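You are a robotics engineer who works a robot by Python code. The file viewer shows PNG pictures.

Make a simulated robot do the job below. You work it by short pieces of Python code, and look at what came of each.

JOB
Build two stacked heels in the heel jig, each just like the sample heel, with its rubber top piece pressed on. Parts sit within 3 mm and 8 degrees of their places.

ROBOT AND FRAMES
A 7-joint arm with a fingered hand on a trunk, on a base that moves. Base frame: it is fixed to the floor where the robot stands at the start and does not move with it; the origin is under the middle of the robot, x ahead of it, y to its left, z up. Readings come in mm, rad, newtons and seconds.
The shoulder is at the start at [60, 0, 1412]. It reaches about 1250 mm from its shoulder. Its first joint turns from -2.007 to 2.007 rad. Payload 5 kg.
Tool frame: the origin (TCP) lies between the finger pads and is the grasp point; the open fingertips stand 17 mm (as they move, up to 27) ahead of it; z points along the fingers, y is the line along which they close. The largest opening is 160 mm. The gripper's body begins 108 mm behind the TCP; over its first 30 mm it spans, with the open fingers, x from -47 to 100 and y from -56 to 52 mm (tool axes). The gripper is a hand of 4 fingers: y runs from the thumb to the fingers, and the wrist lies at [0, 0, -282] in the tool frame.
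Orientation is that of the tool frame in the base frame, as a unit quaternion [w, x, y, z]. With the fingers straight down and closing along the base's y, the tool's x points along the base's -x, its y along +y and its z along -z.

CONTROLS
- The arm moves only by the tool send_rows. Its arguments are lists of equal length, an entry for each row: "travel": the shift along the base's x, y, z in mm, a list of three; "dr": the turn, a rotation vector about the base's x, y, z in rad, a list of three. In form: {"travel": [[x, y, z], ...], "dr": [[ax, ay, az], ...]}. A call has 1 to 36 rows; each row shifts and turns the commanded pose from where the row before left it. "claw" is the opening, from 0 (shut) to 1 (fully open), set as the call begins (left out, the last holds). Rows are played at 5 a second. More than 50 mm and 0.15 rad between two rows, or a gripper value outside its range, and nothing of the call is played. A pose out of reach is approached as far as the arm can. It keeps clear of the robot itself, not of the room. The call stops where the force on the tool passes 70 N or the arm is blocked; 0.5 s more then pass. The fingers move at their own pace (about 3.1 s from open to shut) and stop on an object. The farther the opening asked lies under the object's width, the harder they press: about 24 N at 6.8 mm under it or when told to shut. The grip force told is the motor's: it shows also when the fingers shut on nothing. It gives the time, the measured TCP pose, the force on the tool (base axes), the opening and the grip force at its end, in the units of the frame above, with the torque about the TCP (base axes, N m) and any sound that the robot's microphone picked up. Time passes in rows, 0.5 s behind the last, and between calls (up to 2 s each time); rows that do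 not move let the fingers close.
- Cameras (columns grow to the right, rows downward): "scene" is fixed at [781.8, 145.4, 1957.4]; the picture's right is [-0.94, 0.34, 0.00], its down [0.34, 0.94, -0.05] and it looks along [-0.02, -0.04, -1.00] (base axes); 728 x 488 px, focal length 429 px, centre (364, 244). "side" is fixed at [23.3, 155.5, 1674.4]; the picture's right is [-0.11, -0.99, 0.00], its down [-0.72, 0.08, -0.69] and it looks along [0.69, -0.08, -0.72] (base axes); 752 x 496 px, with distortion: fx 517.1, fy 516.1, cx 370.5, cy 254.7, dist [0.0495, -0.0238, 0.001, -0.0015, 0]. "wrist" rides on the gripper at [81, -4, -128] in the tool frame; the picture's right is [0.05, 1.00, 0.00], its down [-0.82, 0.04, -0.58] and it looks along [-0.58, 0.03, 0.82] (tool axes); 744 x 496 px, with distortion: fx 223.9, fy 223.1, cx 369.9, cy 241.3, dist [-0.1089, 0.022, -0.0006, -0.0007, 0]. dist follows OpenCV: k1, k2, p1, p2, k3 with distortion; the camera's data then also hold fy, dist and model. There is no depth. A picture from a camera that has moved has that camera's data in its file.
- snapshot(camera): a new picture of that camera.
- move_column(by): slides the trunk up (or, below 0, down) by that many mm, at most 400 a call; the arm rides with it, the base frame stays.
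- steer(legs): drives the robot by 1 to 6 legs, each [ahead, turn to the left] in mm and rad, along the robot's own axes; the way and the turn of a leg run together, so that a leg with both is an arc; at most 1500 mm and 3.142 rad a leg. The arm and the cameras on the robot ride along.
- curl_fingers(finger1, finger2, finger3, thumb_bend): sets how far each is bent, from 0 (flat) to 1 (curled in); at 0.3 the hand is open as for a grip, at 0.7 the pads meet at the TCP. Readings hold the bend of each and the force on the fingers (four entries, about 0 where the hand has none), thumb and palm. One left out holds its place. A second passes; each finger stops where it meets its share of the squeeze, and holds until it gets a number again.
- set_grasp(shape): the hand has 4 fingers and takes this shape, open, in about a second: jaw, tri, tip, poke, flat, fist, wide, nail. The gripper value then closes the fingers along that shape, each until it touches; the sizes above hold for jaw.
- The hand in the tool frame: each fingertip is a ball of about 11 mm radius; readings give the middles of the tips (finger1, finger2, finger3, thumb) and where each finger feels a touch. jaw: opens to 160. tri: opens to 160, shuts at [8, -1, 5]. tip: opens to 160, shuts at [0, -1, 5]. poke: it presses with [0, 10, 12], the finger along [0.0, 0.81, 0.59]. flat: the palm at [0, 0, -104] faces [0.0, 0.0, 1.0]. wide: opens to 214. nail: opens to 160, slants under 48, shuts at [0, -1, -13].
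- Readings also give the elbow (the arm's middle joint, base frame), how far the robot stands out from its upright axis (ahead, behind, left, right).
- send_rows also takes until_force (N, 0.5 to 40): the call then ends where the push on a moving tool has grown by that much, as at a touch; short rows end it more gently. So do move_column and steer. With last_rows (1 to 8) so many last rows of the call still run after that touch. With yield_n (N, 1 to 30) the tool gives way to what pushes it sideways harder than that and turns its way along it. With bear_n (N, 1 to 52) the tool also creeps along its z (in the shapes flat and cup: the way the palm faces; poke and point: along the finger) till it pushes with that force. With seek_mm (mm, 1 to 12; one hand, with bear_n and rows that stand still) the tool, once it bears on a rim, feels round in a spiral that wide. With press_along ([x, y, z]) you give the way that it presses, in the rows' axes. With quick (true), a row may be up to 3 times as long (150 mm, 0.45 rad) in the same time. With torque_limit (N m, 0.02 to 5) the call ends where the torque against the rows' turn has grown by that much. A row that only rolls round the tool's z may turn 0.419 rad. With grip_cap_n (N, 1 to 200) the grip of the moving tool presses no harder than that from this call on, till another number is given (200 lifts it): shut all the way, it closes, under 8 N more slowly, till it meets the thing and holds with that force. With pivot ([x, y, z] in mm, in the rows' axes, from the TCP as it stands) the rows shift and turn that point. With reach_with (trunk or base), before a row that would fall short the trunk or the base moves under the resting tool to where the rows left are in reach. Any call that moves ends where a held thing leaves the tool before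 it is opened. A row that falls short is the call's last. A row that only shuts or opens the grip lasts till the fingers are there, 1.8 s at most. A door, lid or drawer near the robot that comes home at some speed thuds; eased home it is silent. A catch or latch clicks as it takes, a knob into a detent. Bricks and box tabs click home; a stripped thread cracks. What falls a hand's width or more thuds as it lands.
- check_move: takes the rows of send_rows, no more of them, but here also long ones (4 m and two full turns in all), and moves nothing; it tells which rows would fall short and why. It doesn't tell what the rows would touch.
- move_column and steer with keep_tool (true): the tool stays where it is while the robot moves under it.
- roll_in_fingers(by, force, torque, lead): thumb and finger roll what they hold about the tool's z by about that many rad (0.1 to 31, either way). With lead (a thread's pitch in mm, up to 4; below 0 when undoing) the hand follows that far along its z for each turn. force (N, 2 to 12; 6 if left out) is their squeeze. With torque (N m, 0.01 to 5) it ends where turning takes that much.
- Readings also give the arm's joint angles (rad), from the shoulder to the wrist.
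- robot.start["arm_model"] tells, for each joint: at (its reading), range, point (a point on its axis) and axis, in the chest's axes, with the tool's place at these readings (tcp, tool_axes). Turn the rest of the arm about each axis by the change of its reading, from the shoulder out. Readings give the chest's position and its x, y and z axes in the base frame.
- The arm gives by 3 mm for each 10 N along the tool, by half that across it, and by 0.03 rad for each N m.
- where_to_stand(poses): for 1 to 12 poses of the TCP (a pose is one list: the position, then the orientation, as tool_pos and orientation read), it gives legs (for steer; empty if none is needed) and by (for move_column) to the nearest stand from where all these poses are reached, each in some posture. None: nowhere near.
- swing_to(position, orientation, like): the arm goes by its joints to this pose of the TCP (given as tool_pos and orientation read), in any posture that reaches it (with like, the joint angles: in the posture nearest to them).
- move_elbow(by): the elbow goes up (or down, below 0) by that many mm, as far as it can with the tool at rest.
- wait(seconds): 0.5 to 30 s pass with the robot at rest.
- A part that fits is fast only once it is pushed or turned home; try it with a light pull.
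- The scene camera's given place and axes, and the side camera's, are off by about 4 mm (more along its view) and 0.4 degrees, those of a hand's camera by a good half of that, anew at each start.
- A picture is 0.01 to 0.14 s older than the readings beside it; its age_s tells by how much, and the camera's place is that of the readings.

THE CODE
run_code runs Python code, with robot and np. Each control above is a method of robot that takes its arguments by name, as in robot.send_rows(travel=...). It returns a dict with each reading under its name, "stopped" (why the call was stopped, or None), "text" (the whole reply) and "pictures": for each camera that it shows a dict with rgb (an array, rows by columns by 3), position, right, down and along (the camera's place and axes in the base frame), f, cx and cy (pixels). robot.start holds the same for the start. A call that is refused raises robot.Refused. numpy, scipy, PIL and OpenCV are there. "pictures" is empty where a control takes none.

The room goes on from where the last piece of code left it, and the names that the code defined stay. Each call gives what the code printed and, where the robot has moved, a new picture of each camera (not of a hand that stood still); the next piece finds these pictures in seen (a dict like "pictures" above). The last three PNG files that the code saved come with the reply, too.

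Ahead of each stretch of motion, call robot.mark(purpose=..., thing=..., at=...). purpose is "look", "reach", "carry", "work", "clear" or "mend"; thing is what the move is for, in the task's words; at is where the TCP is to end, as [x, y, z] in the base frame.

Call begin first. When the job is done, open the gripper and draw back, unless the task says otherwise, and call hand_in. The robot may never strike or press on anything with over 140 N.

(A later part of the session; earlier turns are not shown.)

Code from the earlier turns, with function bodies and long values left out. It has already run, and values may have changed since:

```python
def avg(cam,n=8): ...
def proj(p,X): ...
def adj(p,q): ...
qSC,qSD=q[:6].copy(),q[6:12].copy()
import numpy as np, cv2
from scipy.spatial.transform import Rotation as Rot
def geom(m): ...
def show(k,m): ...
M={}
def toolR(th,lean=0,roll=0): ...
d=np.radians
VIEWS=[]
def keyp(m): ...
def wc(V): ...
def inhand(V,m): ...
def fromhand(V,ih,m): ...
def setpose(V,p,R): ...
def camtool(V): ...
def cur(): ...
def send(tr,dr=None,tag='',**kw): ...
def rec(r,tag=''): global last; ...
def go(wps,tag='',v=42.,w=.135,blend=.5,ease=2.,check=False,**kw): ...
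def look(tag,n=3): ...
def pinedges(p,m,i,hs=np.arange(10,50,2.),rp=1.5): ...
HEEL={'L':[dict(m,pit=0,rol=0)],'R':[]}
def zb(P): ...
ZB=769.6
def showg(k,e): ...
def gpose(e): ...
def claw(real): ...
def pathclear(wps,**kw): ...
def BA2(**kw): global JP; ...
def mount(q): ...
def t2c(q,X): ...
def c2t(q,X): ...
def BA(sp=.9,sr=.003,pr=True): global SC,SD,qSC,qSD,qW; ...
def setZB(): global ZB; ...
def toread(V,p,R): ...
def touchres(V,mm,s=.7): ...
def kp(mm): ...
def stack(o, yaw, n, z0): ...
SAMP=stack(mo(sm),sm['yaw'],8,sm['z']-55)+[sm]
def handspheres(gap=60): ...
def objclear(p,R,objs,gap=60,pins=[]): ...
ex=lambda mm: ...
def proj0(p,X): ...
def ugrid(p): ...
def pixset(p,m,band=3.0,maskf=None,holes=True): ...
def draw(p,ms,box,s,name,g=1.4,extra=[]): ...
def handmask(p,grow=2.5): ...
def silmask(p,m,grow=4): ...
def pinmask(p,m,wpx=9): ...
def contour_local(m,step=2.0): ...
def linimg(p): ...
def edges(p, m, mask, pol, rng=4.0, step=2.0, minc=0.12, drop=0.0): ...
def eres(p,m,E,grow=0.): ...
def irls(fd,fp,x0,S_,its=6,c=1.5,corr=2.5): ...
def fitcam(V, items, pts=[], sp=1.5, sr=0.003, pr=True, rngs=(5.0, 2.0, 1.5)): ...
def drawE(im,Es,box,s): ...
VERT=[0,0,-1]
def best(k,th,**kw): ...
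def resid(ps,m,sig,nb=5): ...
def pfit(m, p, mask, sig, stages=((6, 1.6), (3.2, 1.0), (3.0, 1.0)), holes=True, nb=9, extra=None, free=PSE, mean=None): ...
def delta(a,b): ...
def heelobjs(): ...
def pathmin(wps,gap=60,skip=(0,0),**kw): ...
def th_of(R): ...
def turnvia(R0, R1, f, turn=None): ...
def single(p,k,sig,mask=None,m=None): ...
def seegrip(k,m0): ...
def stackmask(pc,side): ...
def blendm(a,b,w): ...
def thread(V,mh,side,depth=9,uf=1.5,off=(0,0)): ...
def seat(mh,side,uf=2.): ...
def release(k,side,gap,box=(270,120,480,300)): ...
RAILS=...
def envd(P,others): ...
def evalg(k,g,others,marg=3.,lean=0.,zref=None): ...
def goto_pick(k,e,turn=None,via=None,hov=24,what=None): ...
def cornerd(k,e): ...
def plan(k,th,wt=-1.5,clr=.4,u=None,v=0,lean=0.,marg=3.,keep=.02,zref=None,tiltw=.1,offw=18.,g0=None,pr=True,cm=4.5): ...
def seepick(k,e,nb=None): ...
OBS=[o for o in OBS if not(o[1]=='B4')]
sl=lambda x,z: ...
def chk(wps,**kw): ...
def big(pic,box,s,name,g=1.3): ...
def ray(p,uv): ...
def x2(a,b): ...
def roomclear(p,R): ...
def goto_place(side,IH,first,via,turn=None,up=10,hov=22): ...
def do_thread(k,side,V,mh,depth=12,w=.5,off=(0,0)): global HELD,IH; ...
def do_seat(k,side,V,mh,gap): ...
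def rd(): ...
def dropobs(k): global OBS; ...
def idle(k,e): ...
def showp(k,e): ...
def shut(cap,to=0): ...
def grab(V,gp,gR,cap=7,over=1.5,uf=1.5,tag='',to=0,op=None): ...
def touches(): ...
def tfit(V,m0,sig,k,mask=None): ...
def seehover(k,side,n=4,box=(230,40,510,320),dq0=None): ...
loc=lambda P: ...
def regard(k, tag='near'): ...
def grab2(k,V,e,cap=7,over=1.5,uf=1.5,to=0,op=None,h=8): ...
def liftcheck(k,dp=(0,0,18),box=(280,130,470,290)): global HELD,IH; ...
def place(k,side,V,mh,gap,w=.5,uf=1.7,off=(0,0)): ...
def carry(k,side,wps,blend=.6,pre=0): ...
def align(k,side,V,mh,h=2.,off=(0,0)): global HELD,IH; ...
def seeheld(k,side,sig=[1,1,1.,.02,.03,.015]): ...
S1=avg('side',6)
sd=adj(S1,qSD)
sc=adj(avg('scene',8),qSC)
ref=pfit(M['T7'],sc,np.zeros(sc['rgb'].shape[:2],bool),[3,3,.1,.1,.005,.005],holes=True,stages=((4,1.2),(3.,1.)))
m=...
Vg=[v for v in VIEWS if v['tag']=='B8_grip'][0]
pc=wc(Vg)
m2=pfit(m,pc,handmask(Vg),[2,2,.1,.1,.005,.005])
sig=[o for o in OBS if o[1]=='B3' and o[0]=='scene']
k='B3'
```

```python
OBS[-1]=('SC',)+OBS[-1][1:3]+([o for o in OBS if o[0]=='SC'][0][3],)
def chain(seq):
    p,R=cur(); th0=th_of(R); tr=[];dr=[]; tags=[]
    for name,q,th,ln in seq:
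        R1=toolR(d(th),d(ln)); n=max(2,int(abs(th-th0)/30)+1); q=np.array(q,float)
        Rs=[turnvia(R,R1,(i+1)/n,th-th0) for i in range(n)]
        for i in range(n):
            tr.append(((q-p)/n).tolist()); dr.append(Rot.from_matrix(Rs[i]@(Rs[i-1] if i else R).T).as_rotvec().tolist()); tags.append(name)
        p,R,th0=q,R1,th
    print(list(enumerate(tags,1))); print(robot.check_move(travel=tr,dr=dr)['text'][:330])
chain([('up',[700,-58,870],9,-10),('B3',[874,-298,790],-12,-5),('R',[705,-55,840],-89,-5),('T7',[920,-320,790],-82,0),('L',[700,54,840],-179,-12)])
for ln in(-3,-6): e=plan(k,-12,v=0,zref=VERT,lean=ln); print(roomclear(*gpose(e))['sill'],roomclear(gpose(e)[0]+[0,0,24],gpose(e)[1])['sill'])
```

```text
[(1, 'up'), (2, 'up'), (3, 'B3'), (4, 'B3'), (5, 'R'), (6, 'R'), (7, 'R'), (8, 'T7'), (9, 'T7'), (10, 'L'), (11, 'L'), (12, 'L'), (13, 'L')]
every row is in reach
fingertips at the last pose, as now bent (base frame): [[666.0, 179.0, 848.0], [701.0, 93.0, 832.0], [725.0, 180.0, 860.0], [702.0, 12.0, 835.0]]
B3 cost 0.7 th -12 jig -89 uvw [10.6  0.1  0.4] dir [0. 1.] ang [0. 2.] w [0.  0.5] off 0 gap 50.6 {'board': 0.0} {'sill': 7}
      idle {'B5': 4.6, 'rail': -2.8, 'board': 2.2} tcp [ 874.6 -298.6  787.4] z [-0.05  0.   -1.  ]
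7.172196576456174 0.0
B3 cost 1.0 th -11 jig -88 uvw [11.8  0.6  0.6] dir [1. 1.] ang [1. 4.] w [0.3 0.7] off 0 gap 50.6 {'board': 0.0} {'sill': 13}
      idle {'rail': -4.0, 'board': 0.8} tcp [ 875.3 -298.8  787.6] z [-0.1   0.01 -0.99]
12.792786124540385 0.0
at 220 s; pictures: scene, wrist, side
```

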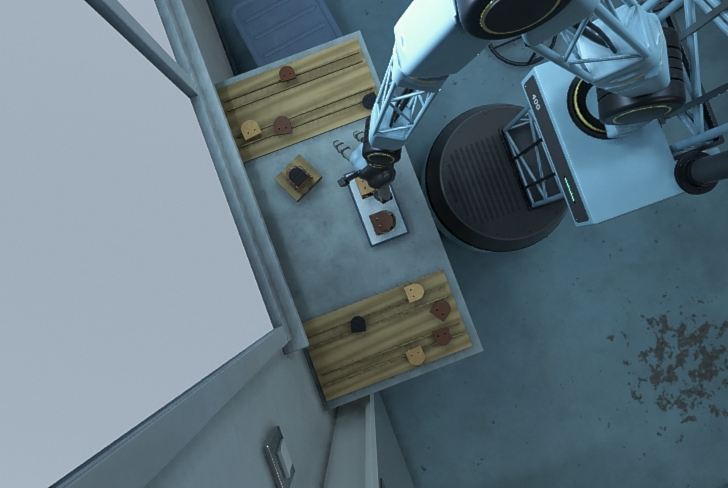

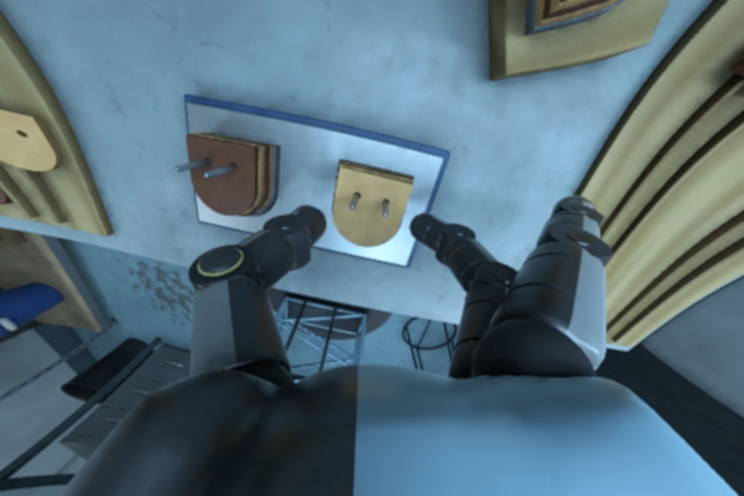

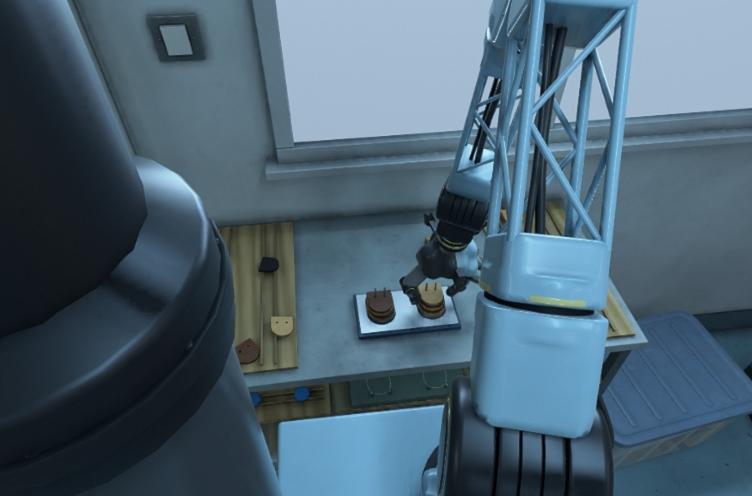

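```python
e=plan(k,-12,v=0,zref=VERT,lean=6); gp,gR=gpose(e); p,R=cur()
wps=[(np.r_[p[:2],866],R),(np.array([740,-190,880.]),turnvia(R,gR,.5)),(np.array([815,-290,862.]),turnvia(R,gR,.9)),(gp+[-22,0,50],gR),(gp+[-7,0,24],gR)]
c=pathmin(wps,gap=62,blend=.7); chk(wps,blend=.7); print(c.round().T)
assert c[:,0].min()>15 and c[3:,1].min()>12 and c[:,2].min()>10
robot.mark(purpose='reach',thing='sixth lift (brown) for the right heel',at=gp.round().tolist())
r=go(wps,'to B3',blend=.7); R0_=list(RAILS)
V=seepick(k,e); RAILS[:]=R0_; e=plan(k,-12,g0=e['g'],zref=VERT,lean=6)
```

```text
B3 cost 1.0 th -11 jig -88 uvw [11.8  0.2  0.6] dir [1. 1.] ang [1. 4.] w [0.2 0.7] off 0 gap 50.6 {'board': 0.0} {'sill': 18}
      idle {'B5': 2.0, 'rail': -2.3, 'board': 0.8} tcp [ 873.9 -298.5  787.6] z [ 0.1  -0.03 -0.99]
rows 12 sample 55.0 heels [  7.  11.  26.  21. 170. 186. 191. 193.] 21.0 room 23.0
12 every row is in reach
fingertips at the last pose, as now bent (base frame): [[870.0, -426.0, 829.0], [860.0, -337.0, 804.0], [812.0, -415.0, 823.0], [876.0, -257.0, 806.0]]
[[100. 102. 107. 119. 125. 111.  98.  86.  79.  78.  67.  58.  55.]
 [  7.  11.  26.  21.  27.  55.  84. 112. 142. 170. 186. 191. 193.]
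 [191. 191. 191. 185. 175. 166. 151. 127. 103.  76.  44.  27.  23.]]
[to B3] t=222.6 stop=None pos=[868.3, -301.3, 810.9] dev=[ 1.4 -2.8 -0.7 -1.3  3.7 -5.3] F=[1.1, 1.1, -0.2] gap=57.6 grip=0.1 f2=[ 0.4 38.8  6.6] th=[ -0.1 -41.7   4.4] ff=[0.1, 0.1, 0.0, 0.0, 0.1, 0.0] q=[ 0.32  0.93 -0.14  1.67  0.29  0.47  1.11] {}
B3 d=[-1.3  3.   0.8] [0.7 0.7 0.6] rms=1.9 sd=[0.17 0.09 0.57 0.2  0.69 0.56]
jig shift [-0.07  0.25 -0.  ]
dq [ 0.6  -1.5  -0.73 -1.64 -0.07  0.44] mount [ 0.3   1.25 -1.  ]
ZB 769.0 B2 775.0
B3 cost 0.5 th -10 jig -88 uvw [14.3  0.3  0.1] dir [1. 2.] ang [0. 0.] w [ 0.  -0.4] off 0 gap 50.7 {'board': 0.1} {'sill': 19}
      idle {'B5': 2.0, 'rail': -2.3, 'board': 0.6} tcp [ 873.7 -297.6  788. ] z [ 0.1  -0.02 -0.99]
at 223 s; pictures: scene, wrist, side, a.png
```

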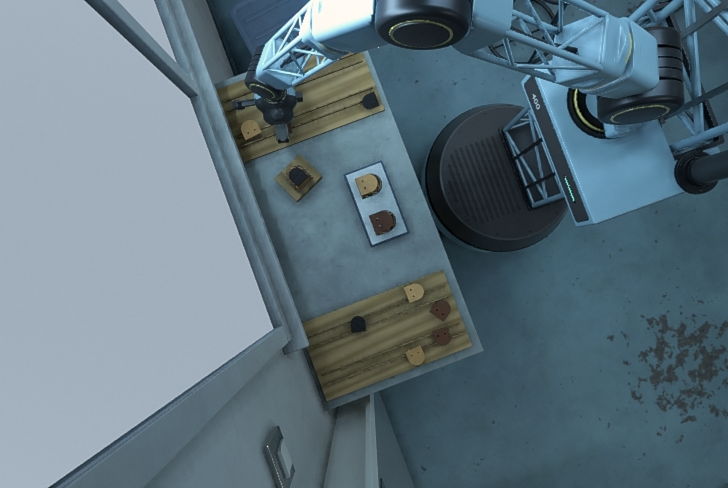

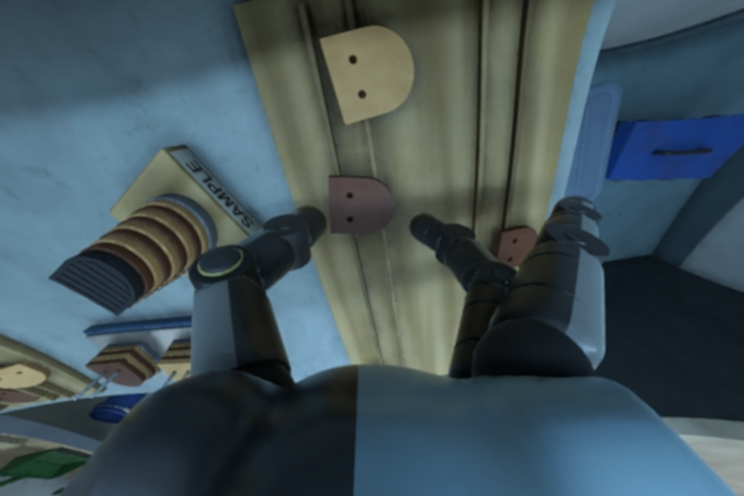

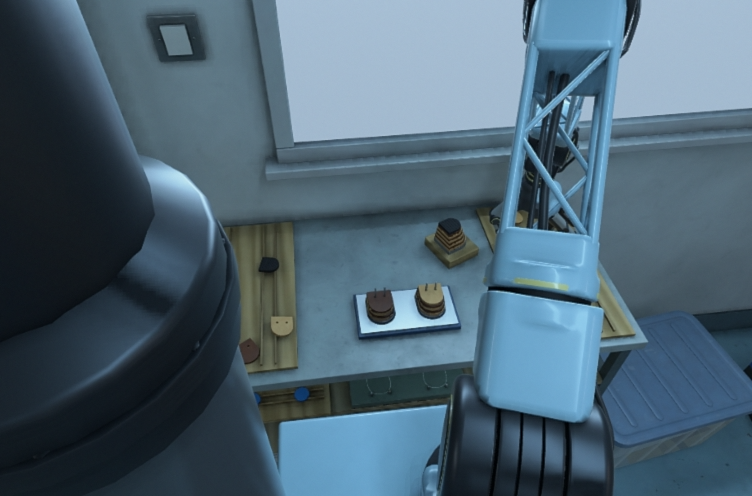

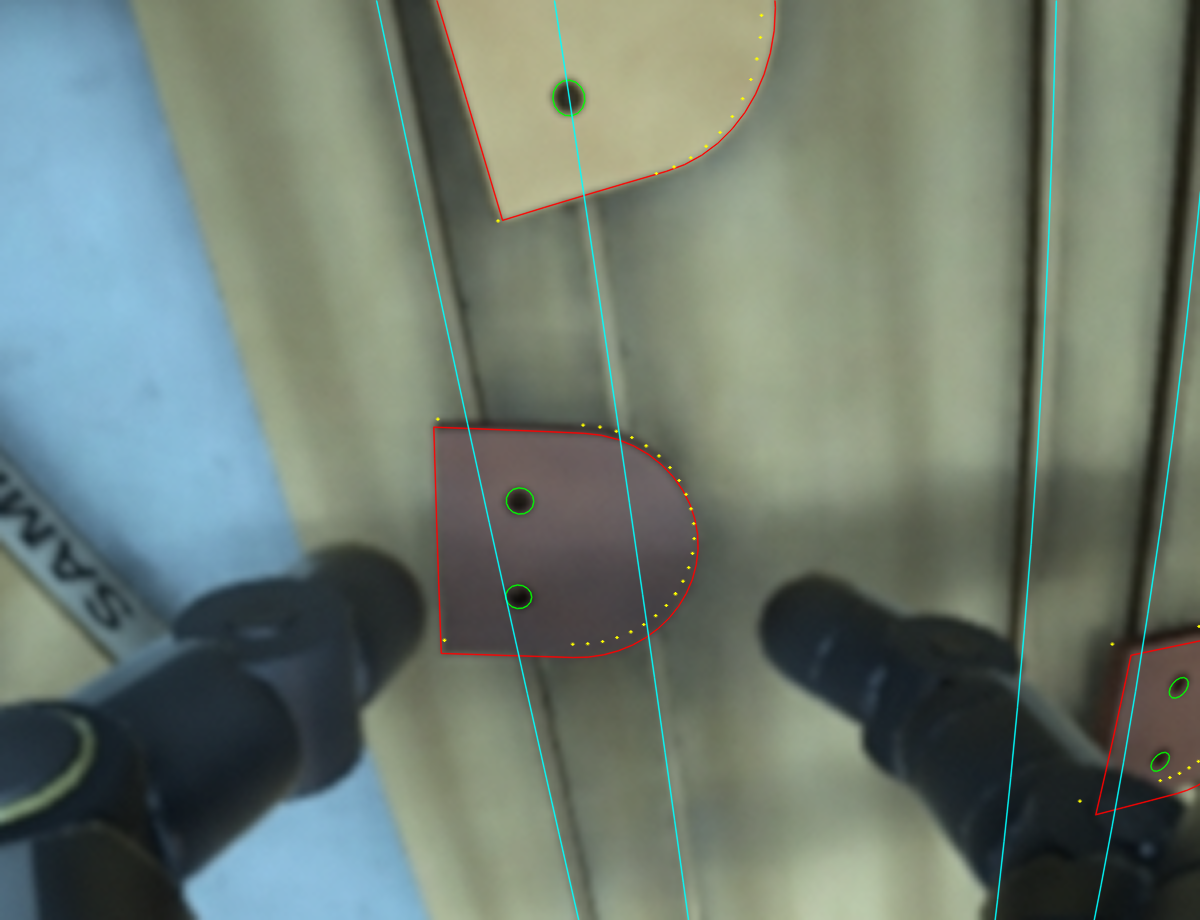

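```python
gp,gR=gpose(e)
ok=grab(V,gp,gR,cap=7,tag=k)
if ok: V,HELD,IH=seegrip(k,M[k])
```

```text
[down B3] t=224.3 stop=stopped in row 5: the force on the tool changed by as much a pos=[871.7, -295.7, 788.5] dev=[-1.3  0.2 -0.  -1.6  2.  -1. ] F=[-0.5, -0.2, 1.8] gap=58.1 grip=0.0 f2=[-0.2 38.5  5.5] th=[ -0.1 -41.7   4.4] ff=[0.1, 0.9, 0.0, 0.0, 0.0, 0.1] q=[ 0.33  0.96 -0.13  1.65  0.3   0.44  1.09] {'touch': [None, [-5.0, 38.3, 19.6], None, None]}
   stopped -0.2 mm over the plan
[close] t=225.7 stop=None pos=[871.6, -295.8, 788.5] dev=[-1.   0.  -0.   0.8  1.2 -0.6] F=[-0.3, -1.4, 0.3] gap=46.4 grip=6.9 f2=[ 0.1 32.6  6.4] th=[ -0.3 -35.9   4.2] ff=[0.0, 6.1, 0.0, 0.0, 5.9, 0.1] q=[ 0.33  0.96 -0.13  1.65  0.3   0.44  1.09] {'mean force': [0.06, 0.07, 0.5], 'touch': [None, [-0.3, 25.0, 7.0], None, [0.3, -27.3, 6.0]]}
   idle [[30.0, 116.0, -7.0], [-30.0, 115.0, -6.0]]
   touch angles [7, 10]
B3 d=[ 0.  -0.1 -0.6] [ 0.9 -2.1  4.6] rms=3.1 sd=[0.17 0.08 0.46 0.25 0.69 0.53]
   in hand [ 0.56 -9.67  5.25] touch in part [array([34.7, -0.9, -1.9]), array([-17.6,  -0.2,  -0.7])]
at 226 s; pictures: scene, wrist, side, a.png
```

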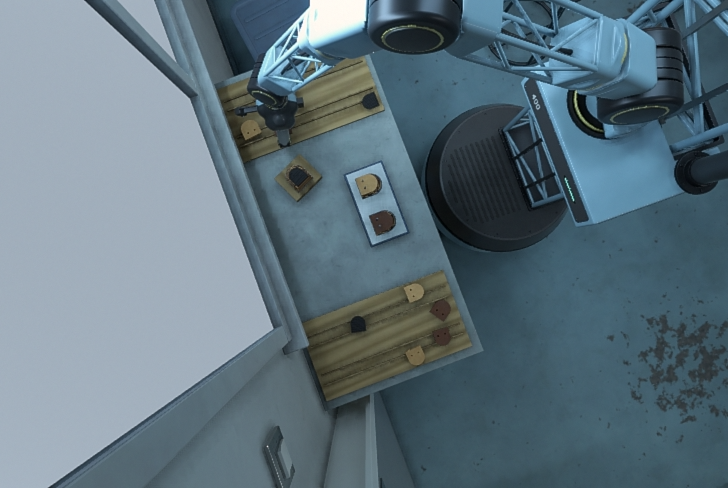

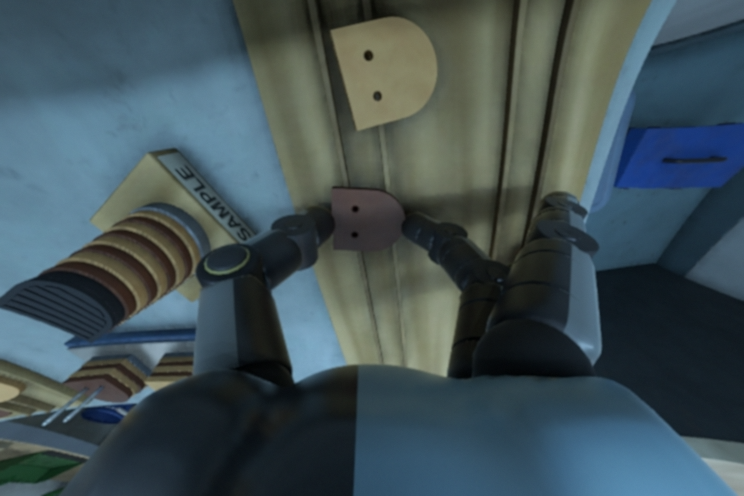

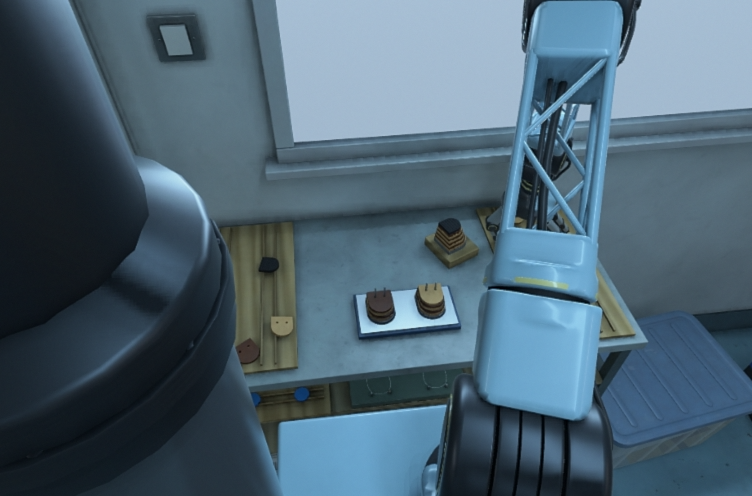

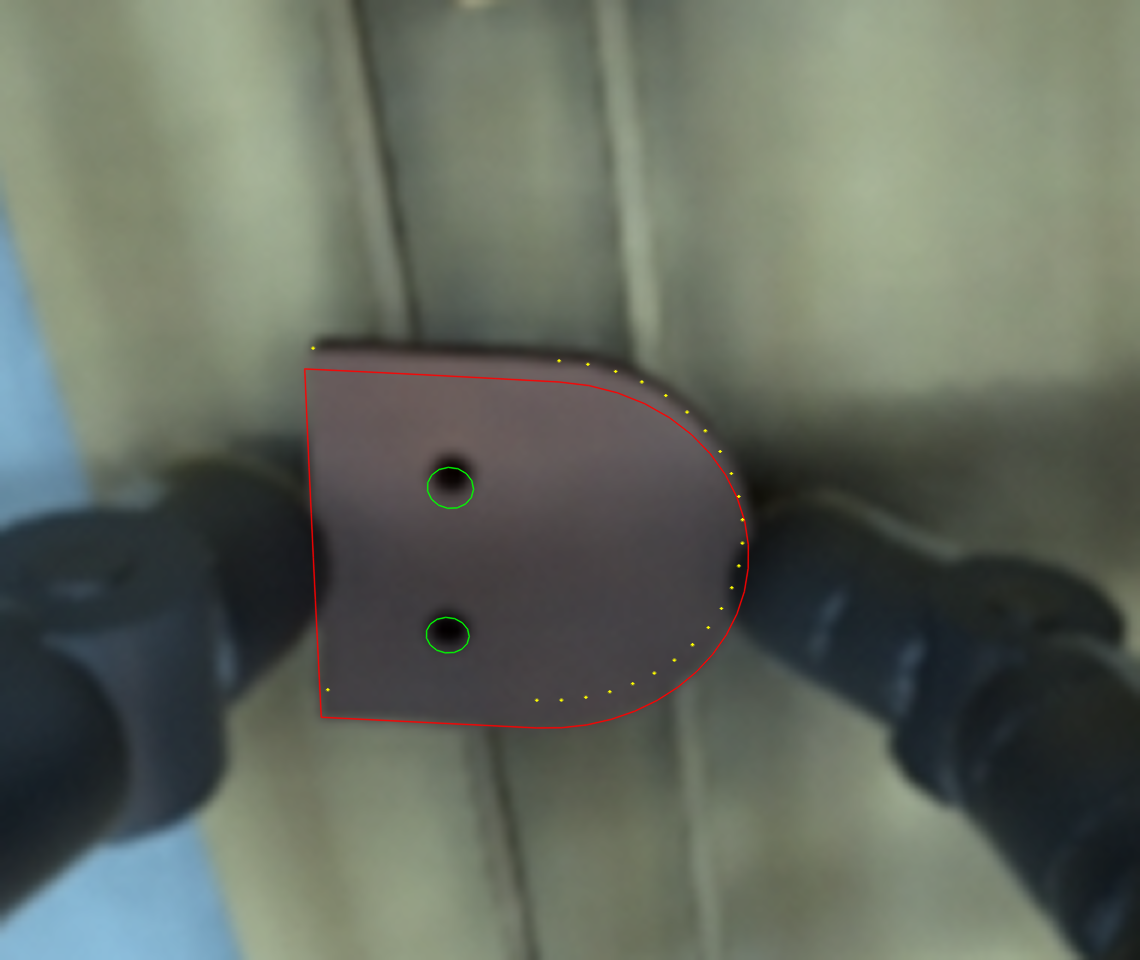

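```python
pc=wc(V); ms=[pfit(dict(M[k],x=M[k]['x']+dx),pc,handmask(V),[2,2,.7,.03,.008,.008],stages=((3.2,1.),(3.,1.))) for dx in(0,1,2)]
for m in ms: print(delta(m,M[k]))
m=min(ms,key=lambda m:m['rms']); draw(pc,[m],(300,160,440,270),7,'a.png',1.4); HELD=m; IH=inhand(V,m); print(IH[0])
```

```text
d=[-0.3 -0.1 -1.2] [ 0.4 -0.6  1. ] rms=3.2 sd=[0.14 0.07 0.36 0.23 0.38 0.36]
d=[ 1.6 -0.6  0.2] [ 0.3 -0.   0. ] rms=2.3 sd=[0.12 0.06 0.34 0.17 0.39 0.32]
d=[ 1.6 -0.6  0.2] [ 0.3 -0.   0. ] rms=2.3 sd=[0.12 0.06 0.34 0.17 0.39 0.32]
[ 2.25 -9.51  4.65]
at 226 s; pictures: a.png
```

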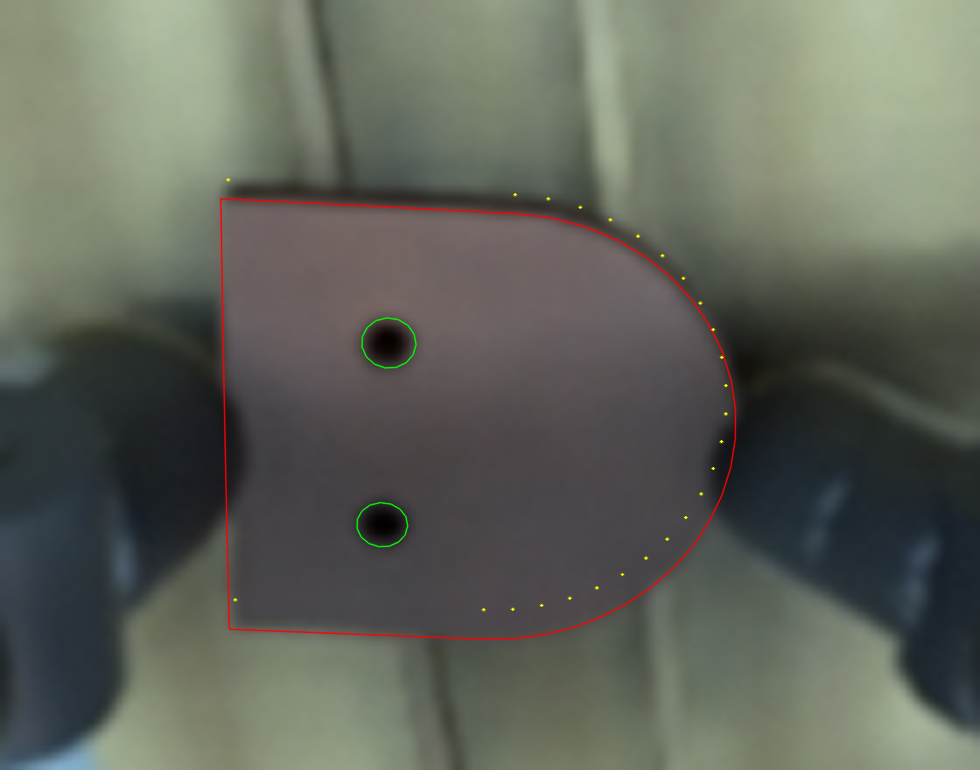

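```python
wps,hp=goto_place('R',IH,[(-5,0,24)],[([815,-285,858],.2),([740,-180,882],.65)],turn=-77,up=6)
c=pathmin(wps,gap=52,blend=.6); assert c[:,0].min()>15 and c[:,1].min()>8 and c[:,2].min()>10
robot.mark(purpose='carry',thing='sixth lift (brown) to the right heel',at=[708,-55,825])
r=carry(k,'R',wps)
V,mh=seehover(k,'R')
```

```text
hover [707.9 -52.5 854. ] -88.4 [-0.03 -0.08 -1.  ]
rows 14 sample 46.0 heels [192. 191. 190. 185.  47.  33.  23.  19.] 47.0 room 20.0
[carry B3] t=228.8 stop=None pos=[705.8, -51.1, 853.4] dev=[-2.1  1.4 -0.6 -6.4  5.2  0.5] F=[-0.3, -0.8, -0.2] gap=45.9 grip=7.1 f2=[ 0.1 32.6  6.4] th=[ -0.3 -35.9   4.2] ff=[0.0, 6.4, 0.0, 0.0, 6.2, 0.0] q=[-0.43  0.75 -0.56  2.19  0.76  0.42  2.39] {'touch': [None, [0.2, 25.2, 5.7], None, [-0.3, -25.7, 7.3]]}
dq [-0.55  1.75  0.44 -1.6   0.53  1.4   0.22] +- [0.62 0.57 0.78 2.21 2.73 0.73] rms 0.63 [196]
   touch n 1 [[0.2, 25.2, 5.7], [-0.3, -25.7, 7.3]] h [-0.8 -1.4]
held d=[ 0.2  0.3 -1.2] [ 0.4 -3.  -0.9] rms=2.4 sd=[0.04 0.1  0.24 0.12 0.35 0.33]
held x=715.9 y=-52.2 z=848.2 W=46.9 L=50.7 a=15.8 t=5.9 yaw=-178.6 pit=-3.2 rol=-0.6 e=1.00 rms=2.4 [0.4 0.5]
at 229 s; pictures: scene, wrist, side, a.png
```

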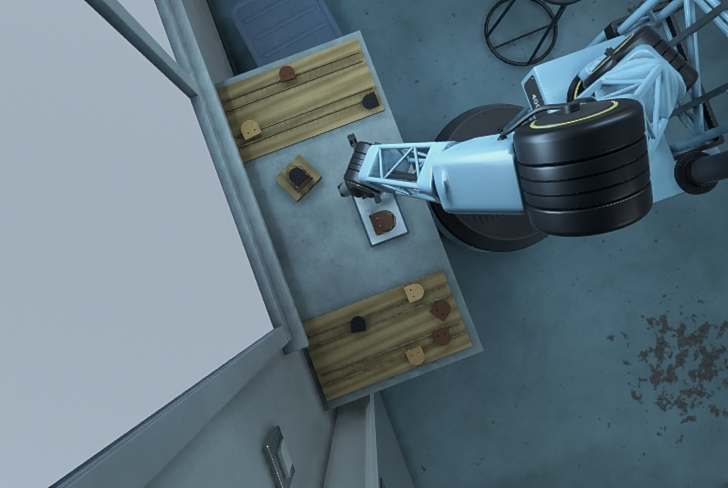

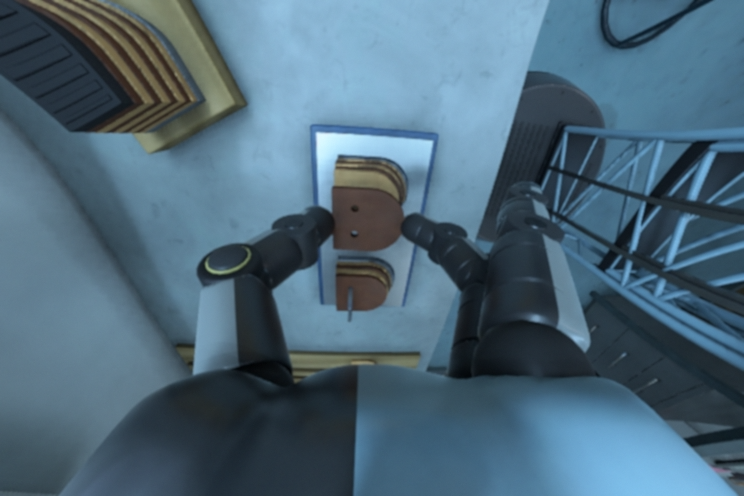

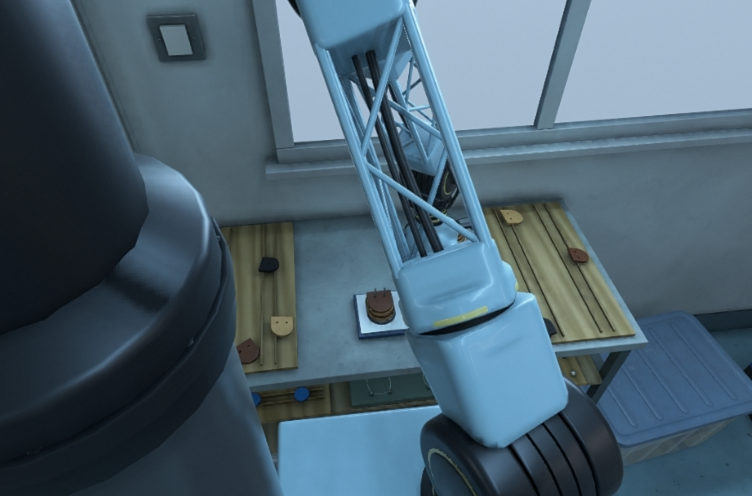

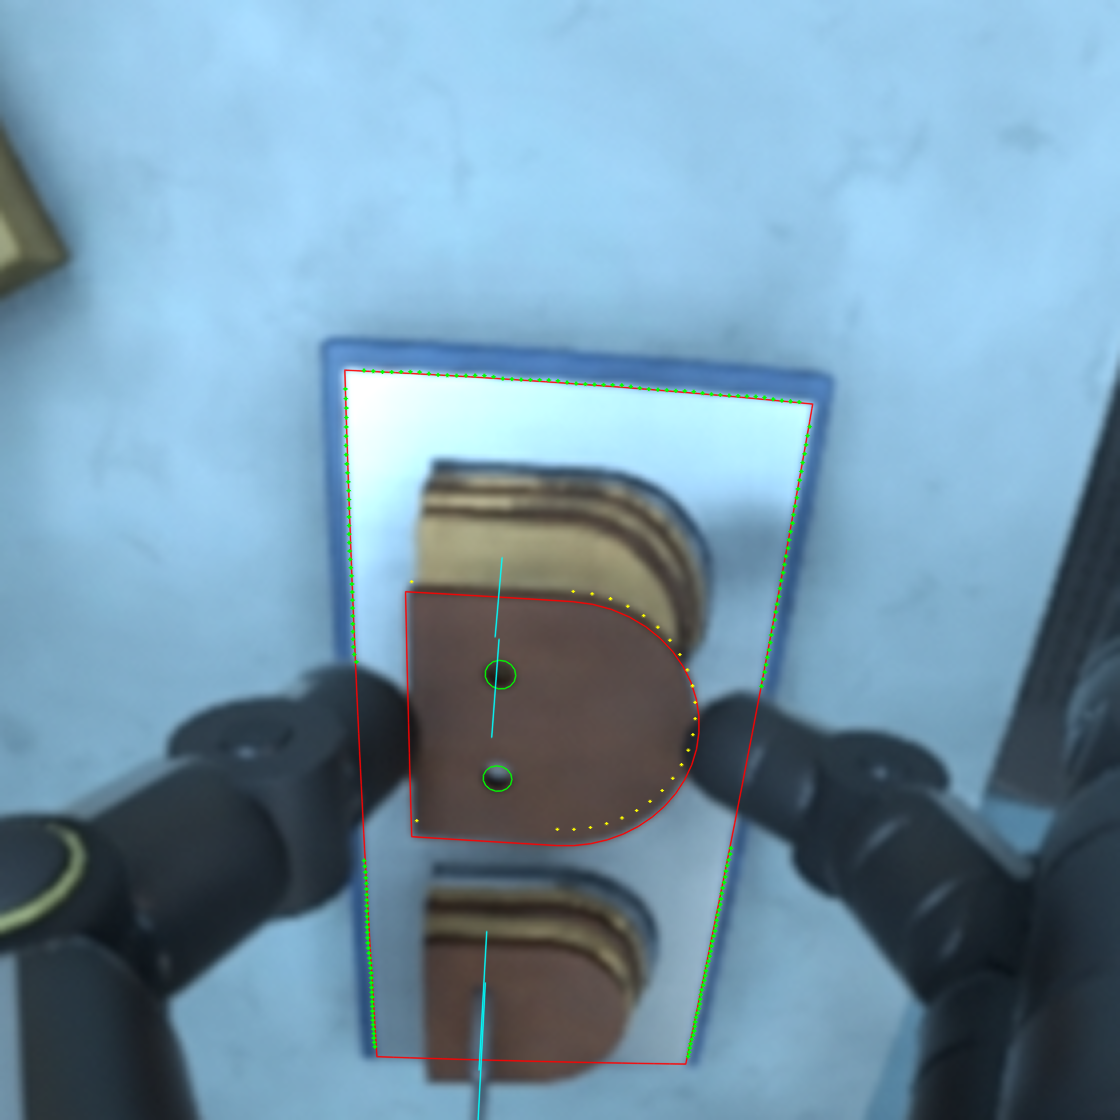

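```python
mh=blendm(fromhand(V,IH,HELD),mh,.6)
r=align(k,'R',V,mh,h=2.)
V,mh=seeheld(k,'R',[.7,.7,.4,.02,.01,.01]); show('R0',HEEL['R'][0])
```

```text
corr [ 1.4 -2.5 -3.4] [-0.2 -2.  -0.4]
[align] t=229.5 stop=None pos=[708.1, -53.3, 851.4] dev=[-0.2  0.9  0.9 -0.4  1.7 -3.5] F=[-0.5, -0.4, -0.8] gap=45.9 grip=7.0 f2=[ 0.1 32.6  6.4] th=[ -0.3 -35.9   4.2] ff=[0.0, 6.4, 0.0, 0.1, 6.2, 0.0] q=[-0.4   0.74 -0.53  2.21  0.79  0.37  2.36] {'touch': [None, [0.1, 25.0, 5.7], None, [-0.4, -26.0, 7.3]]}
dq [-0.32  0.71  0.84 -0.81  0.67  0.19  0.13] +- [0.61 0.55 0.77 2.17 2.72 0.76] rms 0.63 [201]
d=[ 0.  -0.  -0.1] [ 0.1 -0.6 -0.2] rms=2.4 sd=[0.04 0.09 0.22 0.1  0.3  0.3 ]
held x=717.5 y=-55.0 z=846.5 W=46.9 L=50.7 a=15.8 t=5.9 yaw=-179.2 pit=-0.7 rol=-0.3 e=1.00 rms=2.4 [0.4 0.5]
R0 x=717.3 y=-54.9 z=783.3 W=60.1 L=66.7 a=15.8 t=9.0 yaw=-179.1 pit=0.0 rol=0.0 e=1.00 rms=1.8 [1.]
at 230 s; pictures: scene, wrist, side, a.png
```

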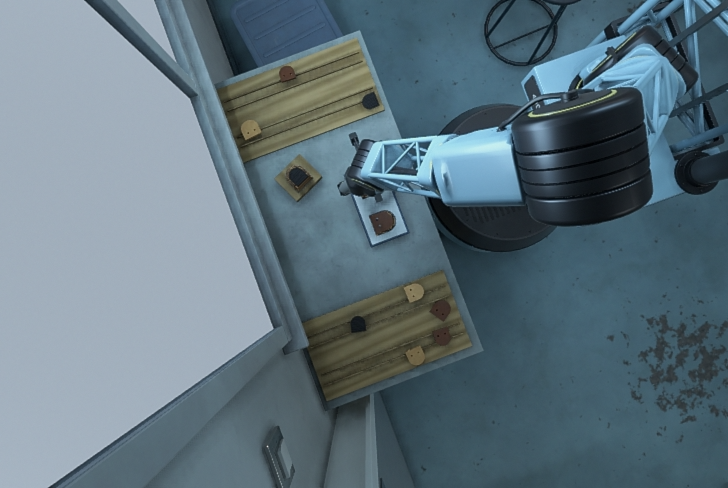

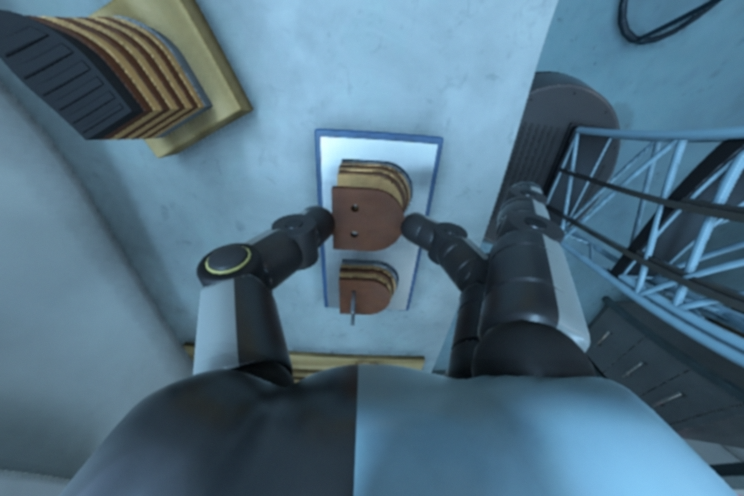

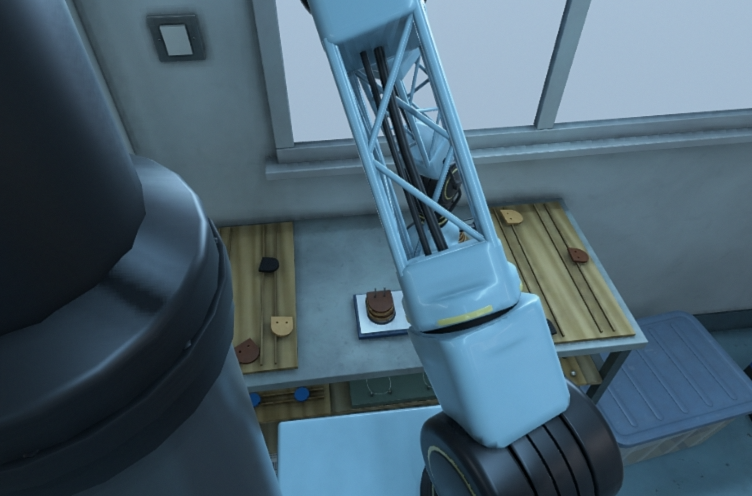

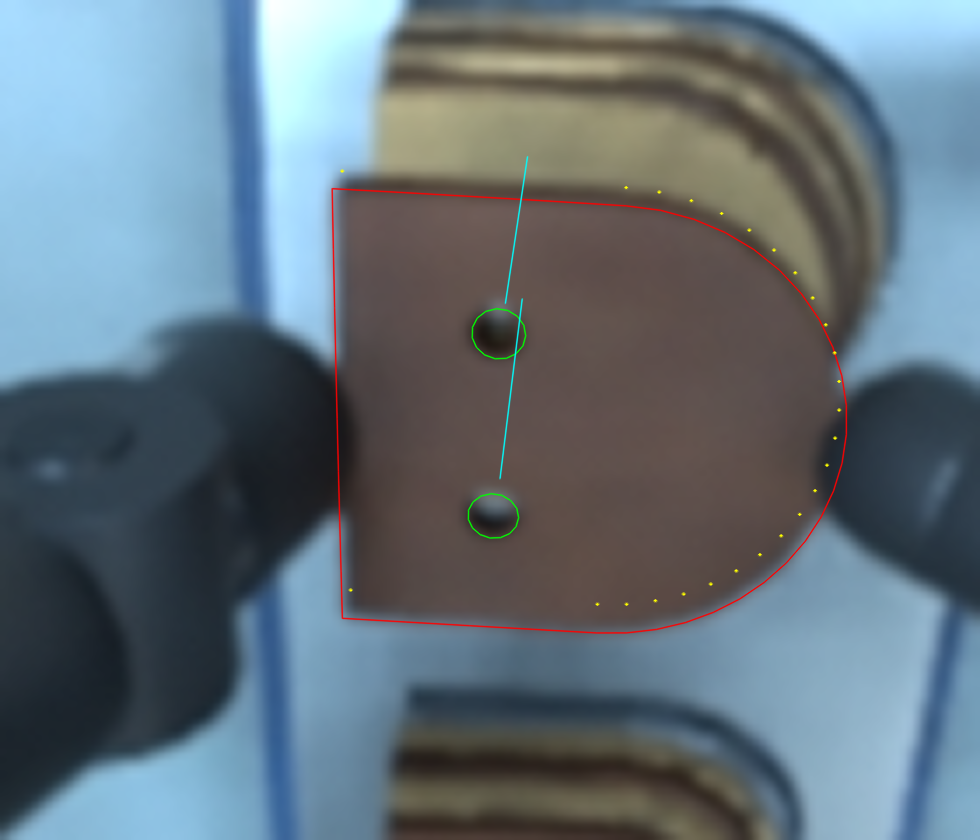

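```python
def down(k,side,V,mh,gap,uf=1.7):
    global IH,HELD
    IH=inhand(V,mh); HELD=mh; hb=HEEL[side][0]; c=np.array([hb['x']-mh['x'],hb['y']-mh['y'],-.5]); D=mh['z']-mh['t']-HEEL[side][-1]['z']
    dz=[1.,1.5,2,2]; mid=D-7-3.5
    if mid>0: nr=int(np.ceil(mid/4.5)); dz+=[mid/nr]*nr
    else: dz=[x*(D-4)/6.5 for x in dz]
    dz+=[2,1.5,1.]; z0=cur()[0][2]
    r=send([c]+[[0,0,-x] for x in dz],tag='seat',until_force=uf); rest=D-(z0-cur()[0][2]); print('   corr',c.round(1),'%.1f over the seat (of %.1f)'%(rest,D))
    if rest<3.5: return release(k,side,gap)
    print('NOT RELEASED')
out=down(k,'R',V,mh,64)
```

```text
[seat] t=232.5 stop=stopped in row 12: the force on the tool changed by as much  pos=[707.6, -54.0, 829.5] dev=[-0.4 -0.8 -0.1 -0.2  0.7 -2.2] F=[-2.5, -0.8, 7.4] gap=40.6 grip=6.5 f2=[ 0.1 26.9  3.6] th=[  0.5 -29.    2.2] ff=[0.1, 6.5, 0.1, 0.0, 1.0, 0.1] q=[-0.36  0.77 -0.48  2.2   0.82  0.33  2.33] {'touch': [None, [-1.3, 24.7, 12.8], None, [-0.4, -25.8, 10.6]]}
   corr [-0.2  0.1 -0.5] 5.1 over the seat (of 26.5)
NOT RELEASED
at 233 s; pictures: scene, wrist, side
```

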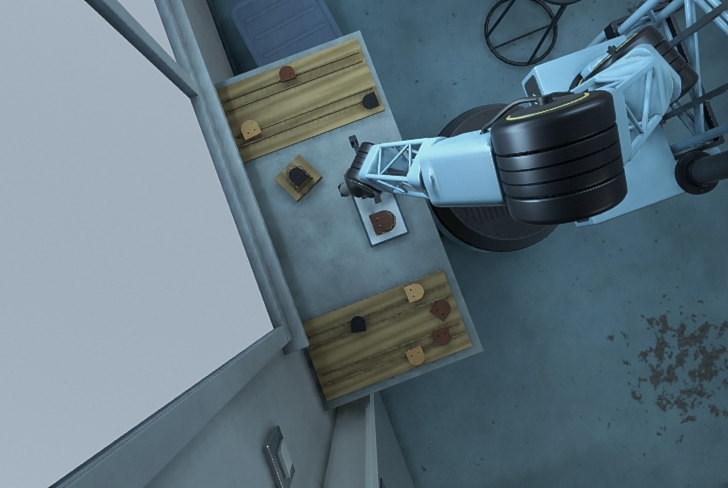

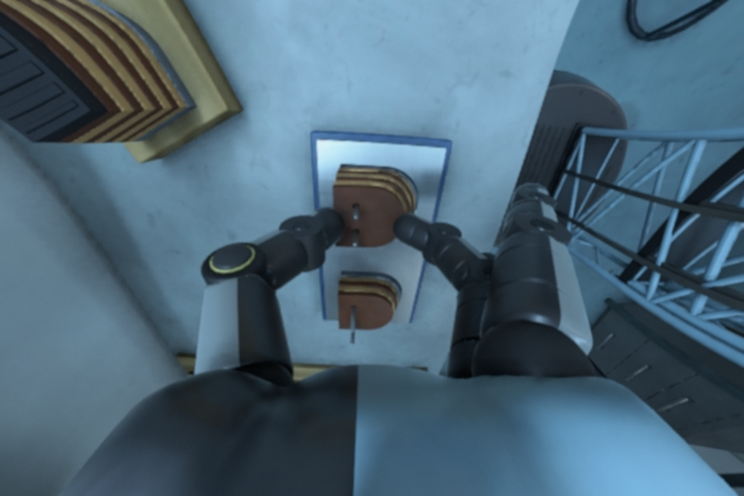

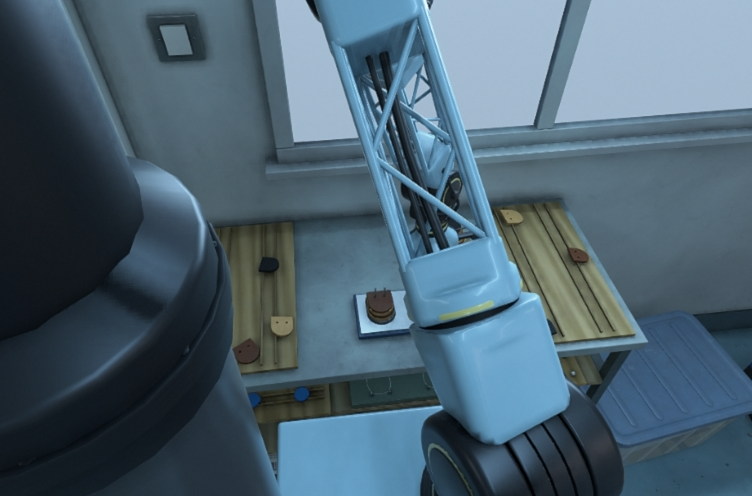

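```python
V,m=release(k,'R',64)
```

```text
[open] t=234.7 stop=None pos=[708.4, -52.5, 830.6] dev=[ 0.5  0.9  1.1 -0.1  0.5 -1.5] F=[0.4, 0.3, 0.5] gap=62.0 grip=0.0 f2=[ 0.  41.3  5.5] th=[  0.5 -43.2   3.7] ff=[0.0, 0.1, 0.0, 0.0, 0.0, 0.1] q=[-0.36  0.77 -0.48  2.2   0.82  0.34  2.33] {'mean force': [0.14, -0.16, 1.78]}
dq [ 1.05  0.37  1.06 -1.96 -0.71  1.88  0.06] +- [0.57 0.52 0.67 2.11 2.76 0.68] rms 0.58 [210]
placed d=[-1.1 -0.7  1.2] [2.1 0.4 1.1] rms=3.1 sd=[0.07 0.14 0.38 0.16 0.43 0.5 ]
at 235 s; pictures: scene, wrist, side, a.png
```

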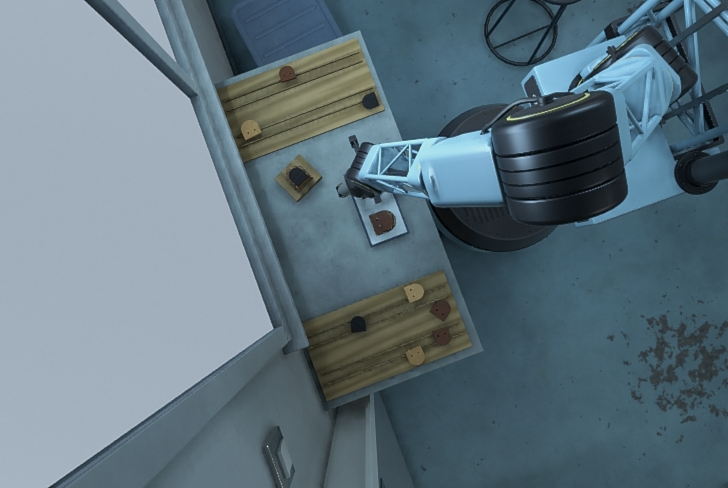

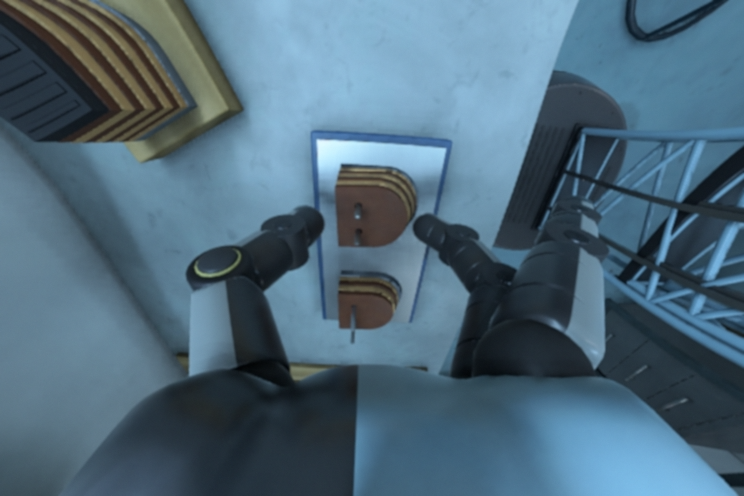

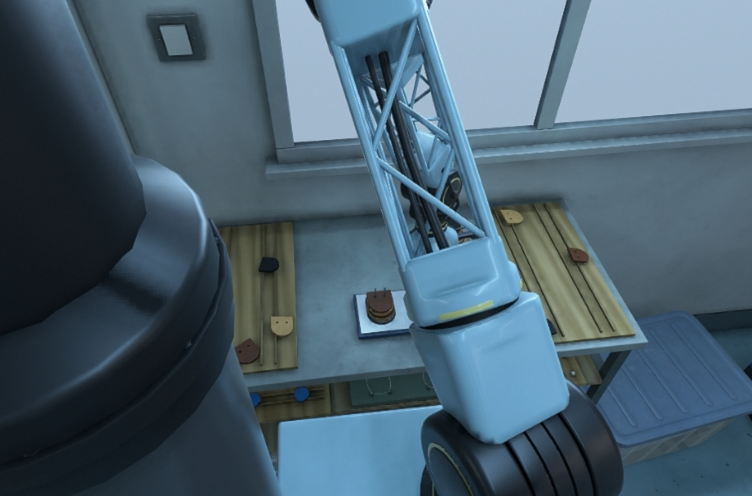

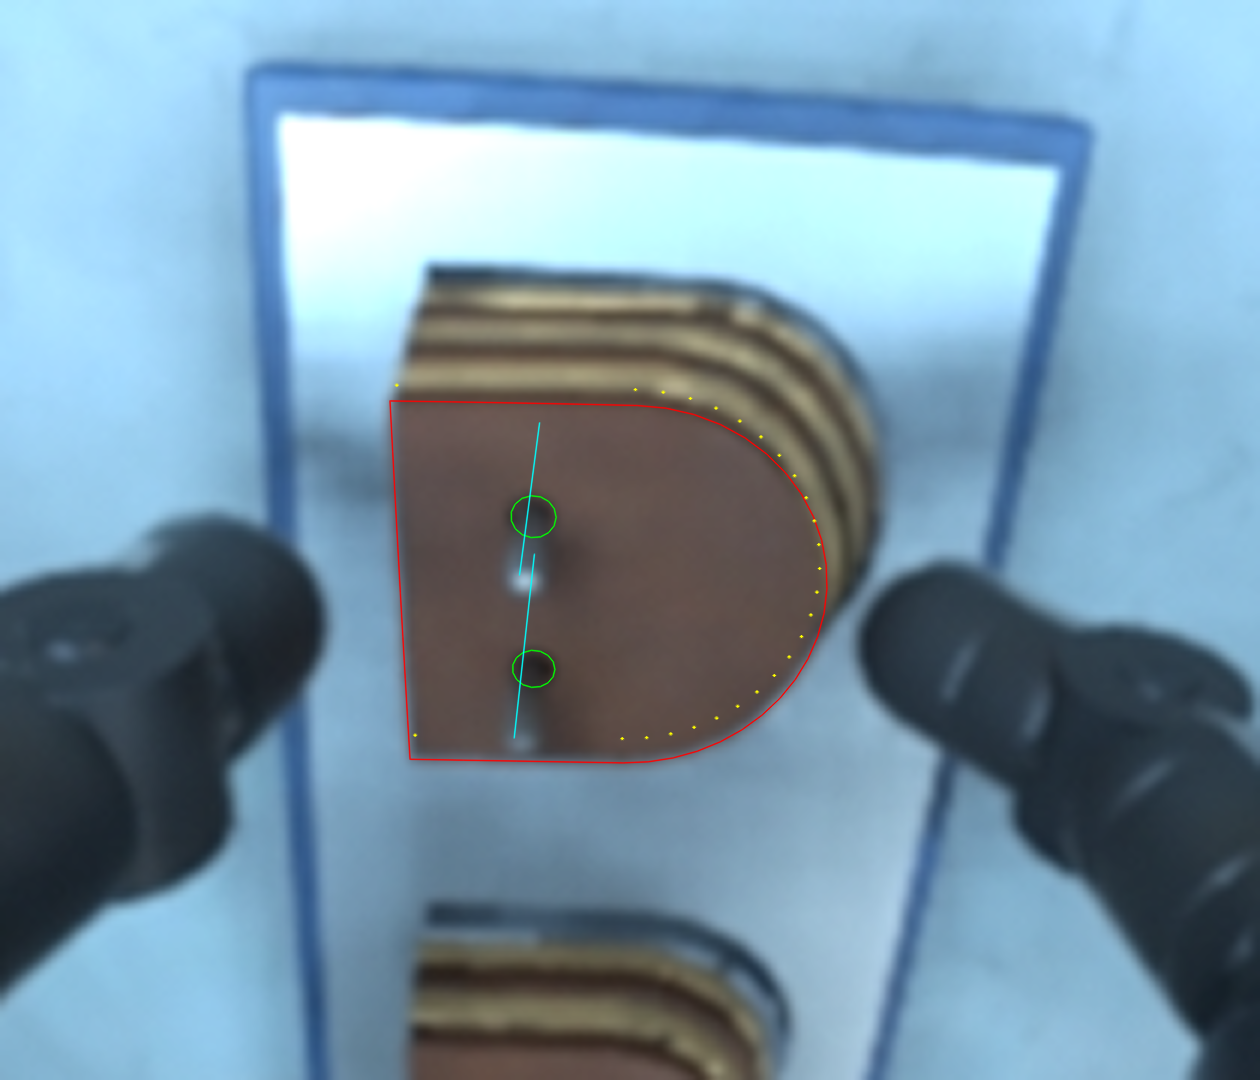

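```python
k='T7'; show(k,M[k]); print([round(y+.0113*370,1) for y in RAILS[4:]],ZB)
gR=toolR(d(-89.4)); yr=RAILS[5]+.0113*330
gp=np.array([917,yr-11.3,ZB+18.9+1.5]); print(gp,roomclear(gp,gR),roomclear(gp+[0,0,25],gR))
p,R=cur()
w1=[(np.r_[p[:2],876],R)]
c=pathmin(w1,gap=100); print(c.round().T)
print(M[k]['x']+M[k]['W']/2, (geom(M[k])[0][:,0]).max(), geom(M[k])[0][:,0].min())
```

```text
T7 x=960.6 y=-308.3 z=783.2 W=49.1 L=53.4 a=15.8 t=5.9 yaw=-82.5 pit=12.5 rol=1.5 e=1.00 rms=2.9 [0.4 0.5]
[np.float64(-282.1), np.float64(-310.3), np.float64(-392.0), np.float64(-420.3)] 769.0102523752546
[ 917.   -322.03  789.41] {'sill': np.float64(10.194723759635467), 'wall': np.float64(27.785608872585613), 'frame': np.float64(34.7992780852594), 'sample': 99, 'lip': np.float64(769.9237841818616), 'cab': np.float64(799.9051954434037)} {'sill': np.float64(7.778664331197092), 'wall': np.float64(27.785608872585613), 'frame': np.float64(34.7992780852594), 'sample': 99, 'lip': np.float64(769.9237841818616), 'cab': np.float64(799.9051954434037)}
rows 3 sample 82.0 heels [23. 26. 42. 50. 23. 26. 42. 50.]  room 180.0
[[ 82.  83.  88.  92.]
 [ 23.  26.  42.  50.]
 [187. 185. 180. 180.]]
985.1275158446031 986.7709340982058 934.1731238318496
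at 235 s; pictures: none, as the robot has not moved
```

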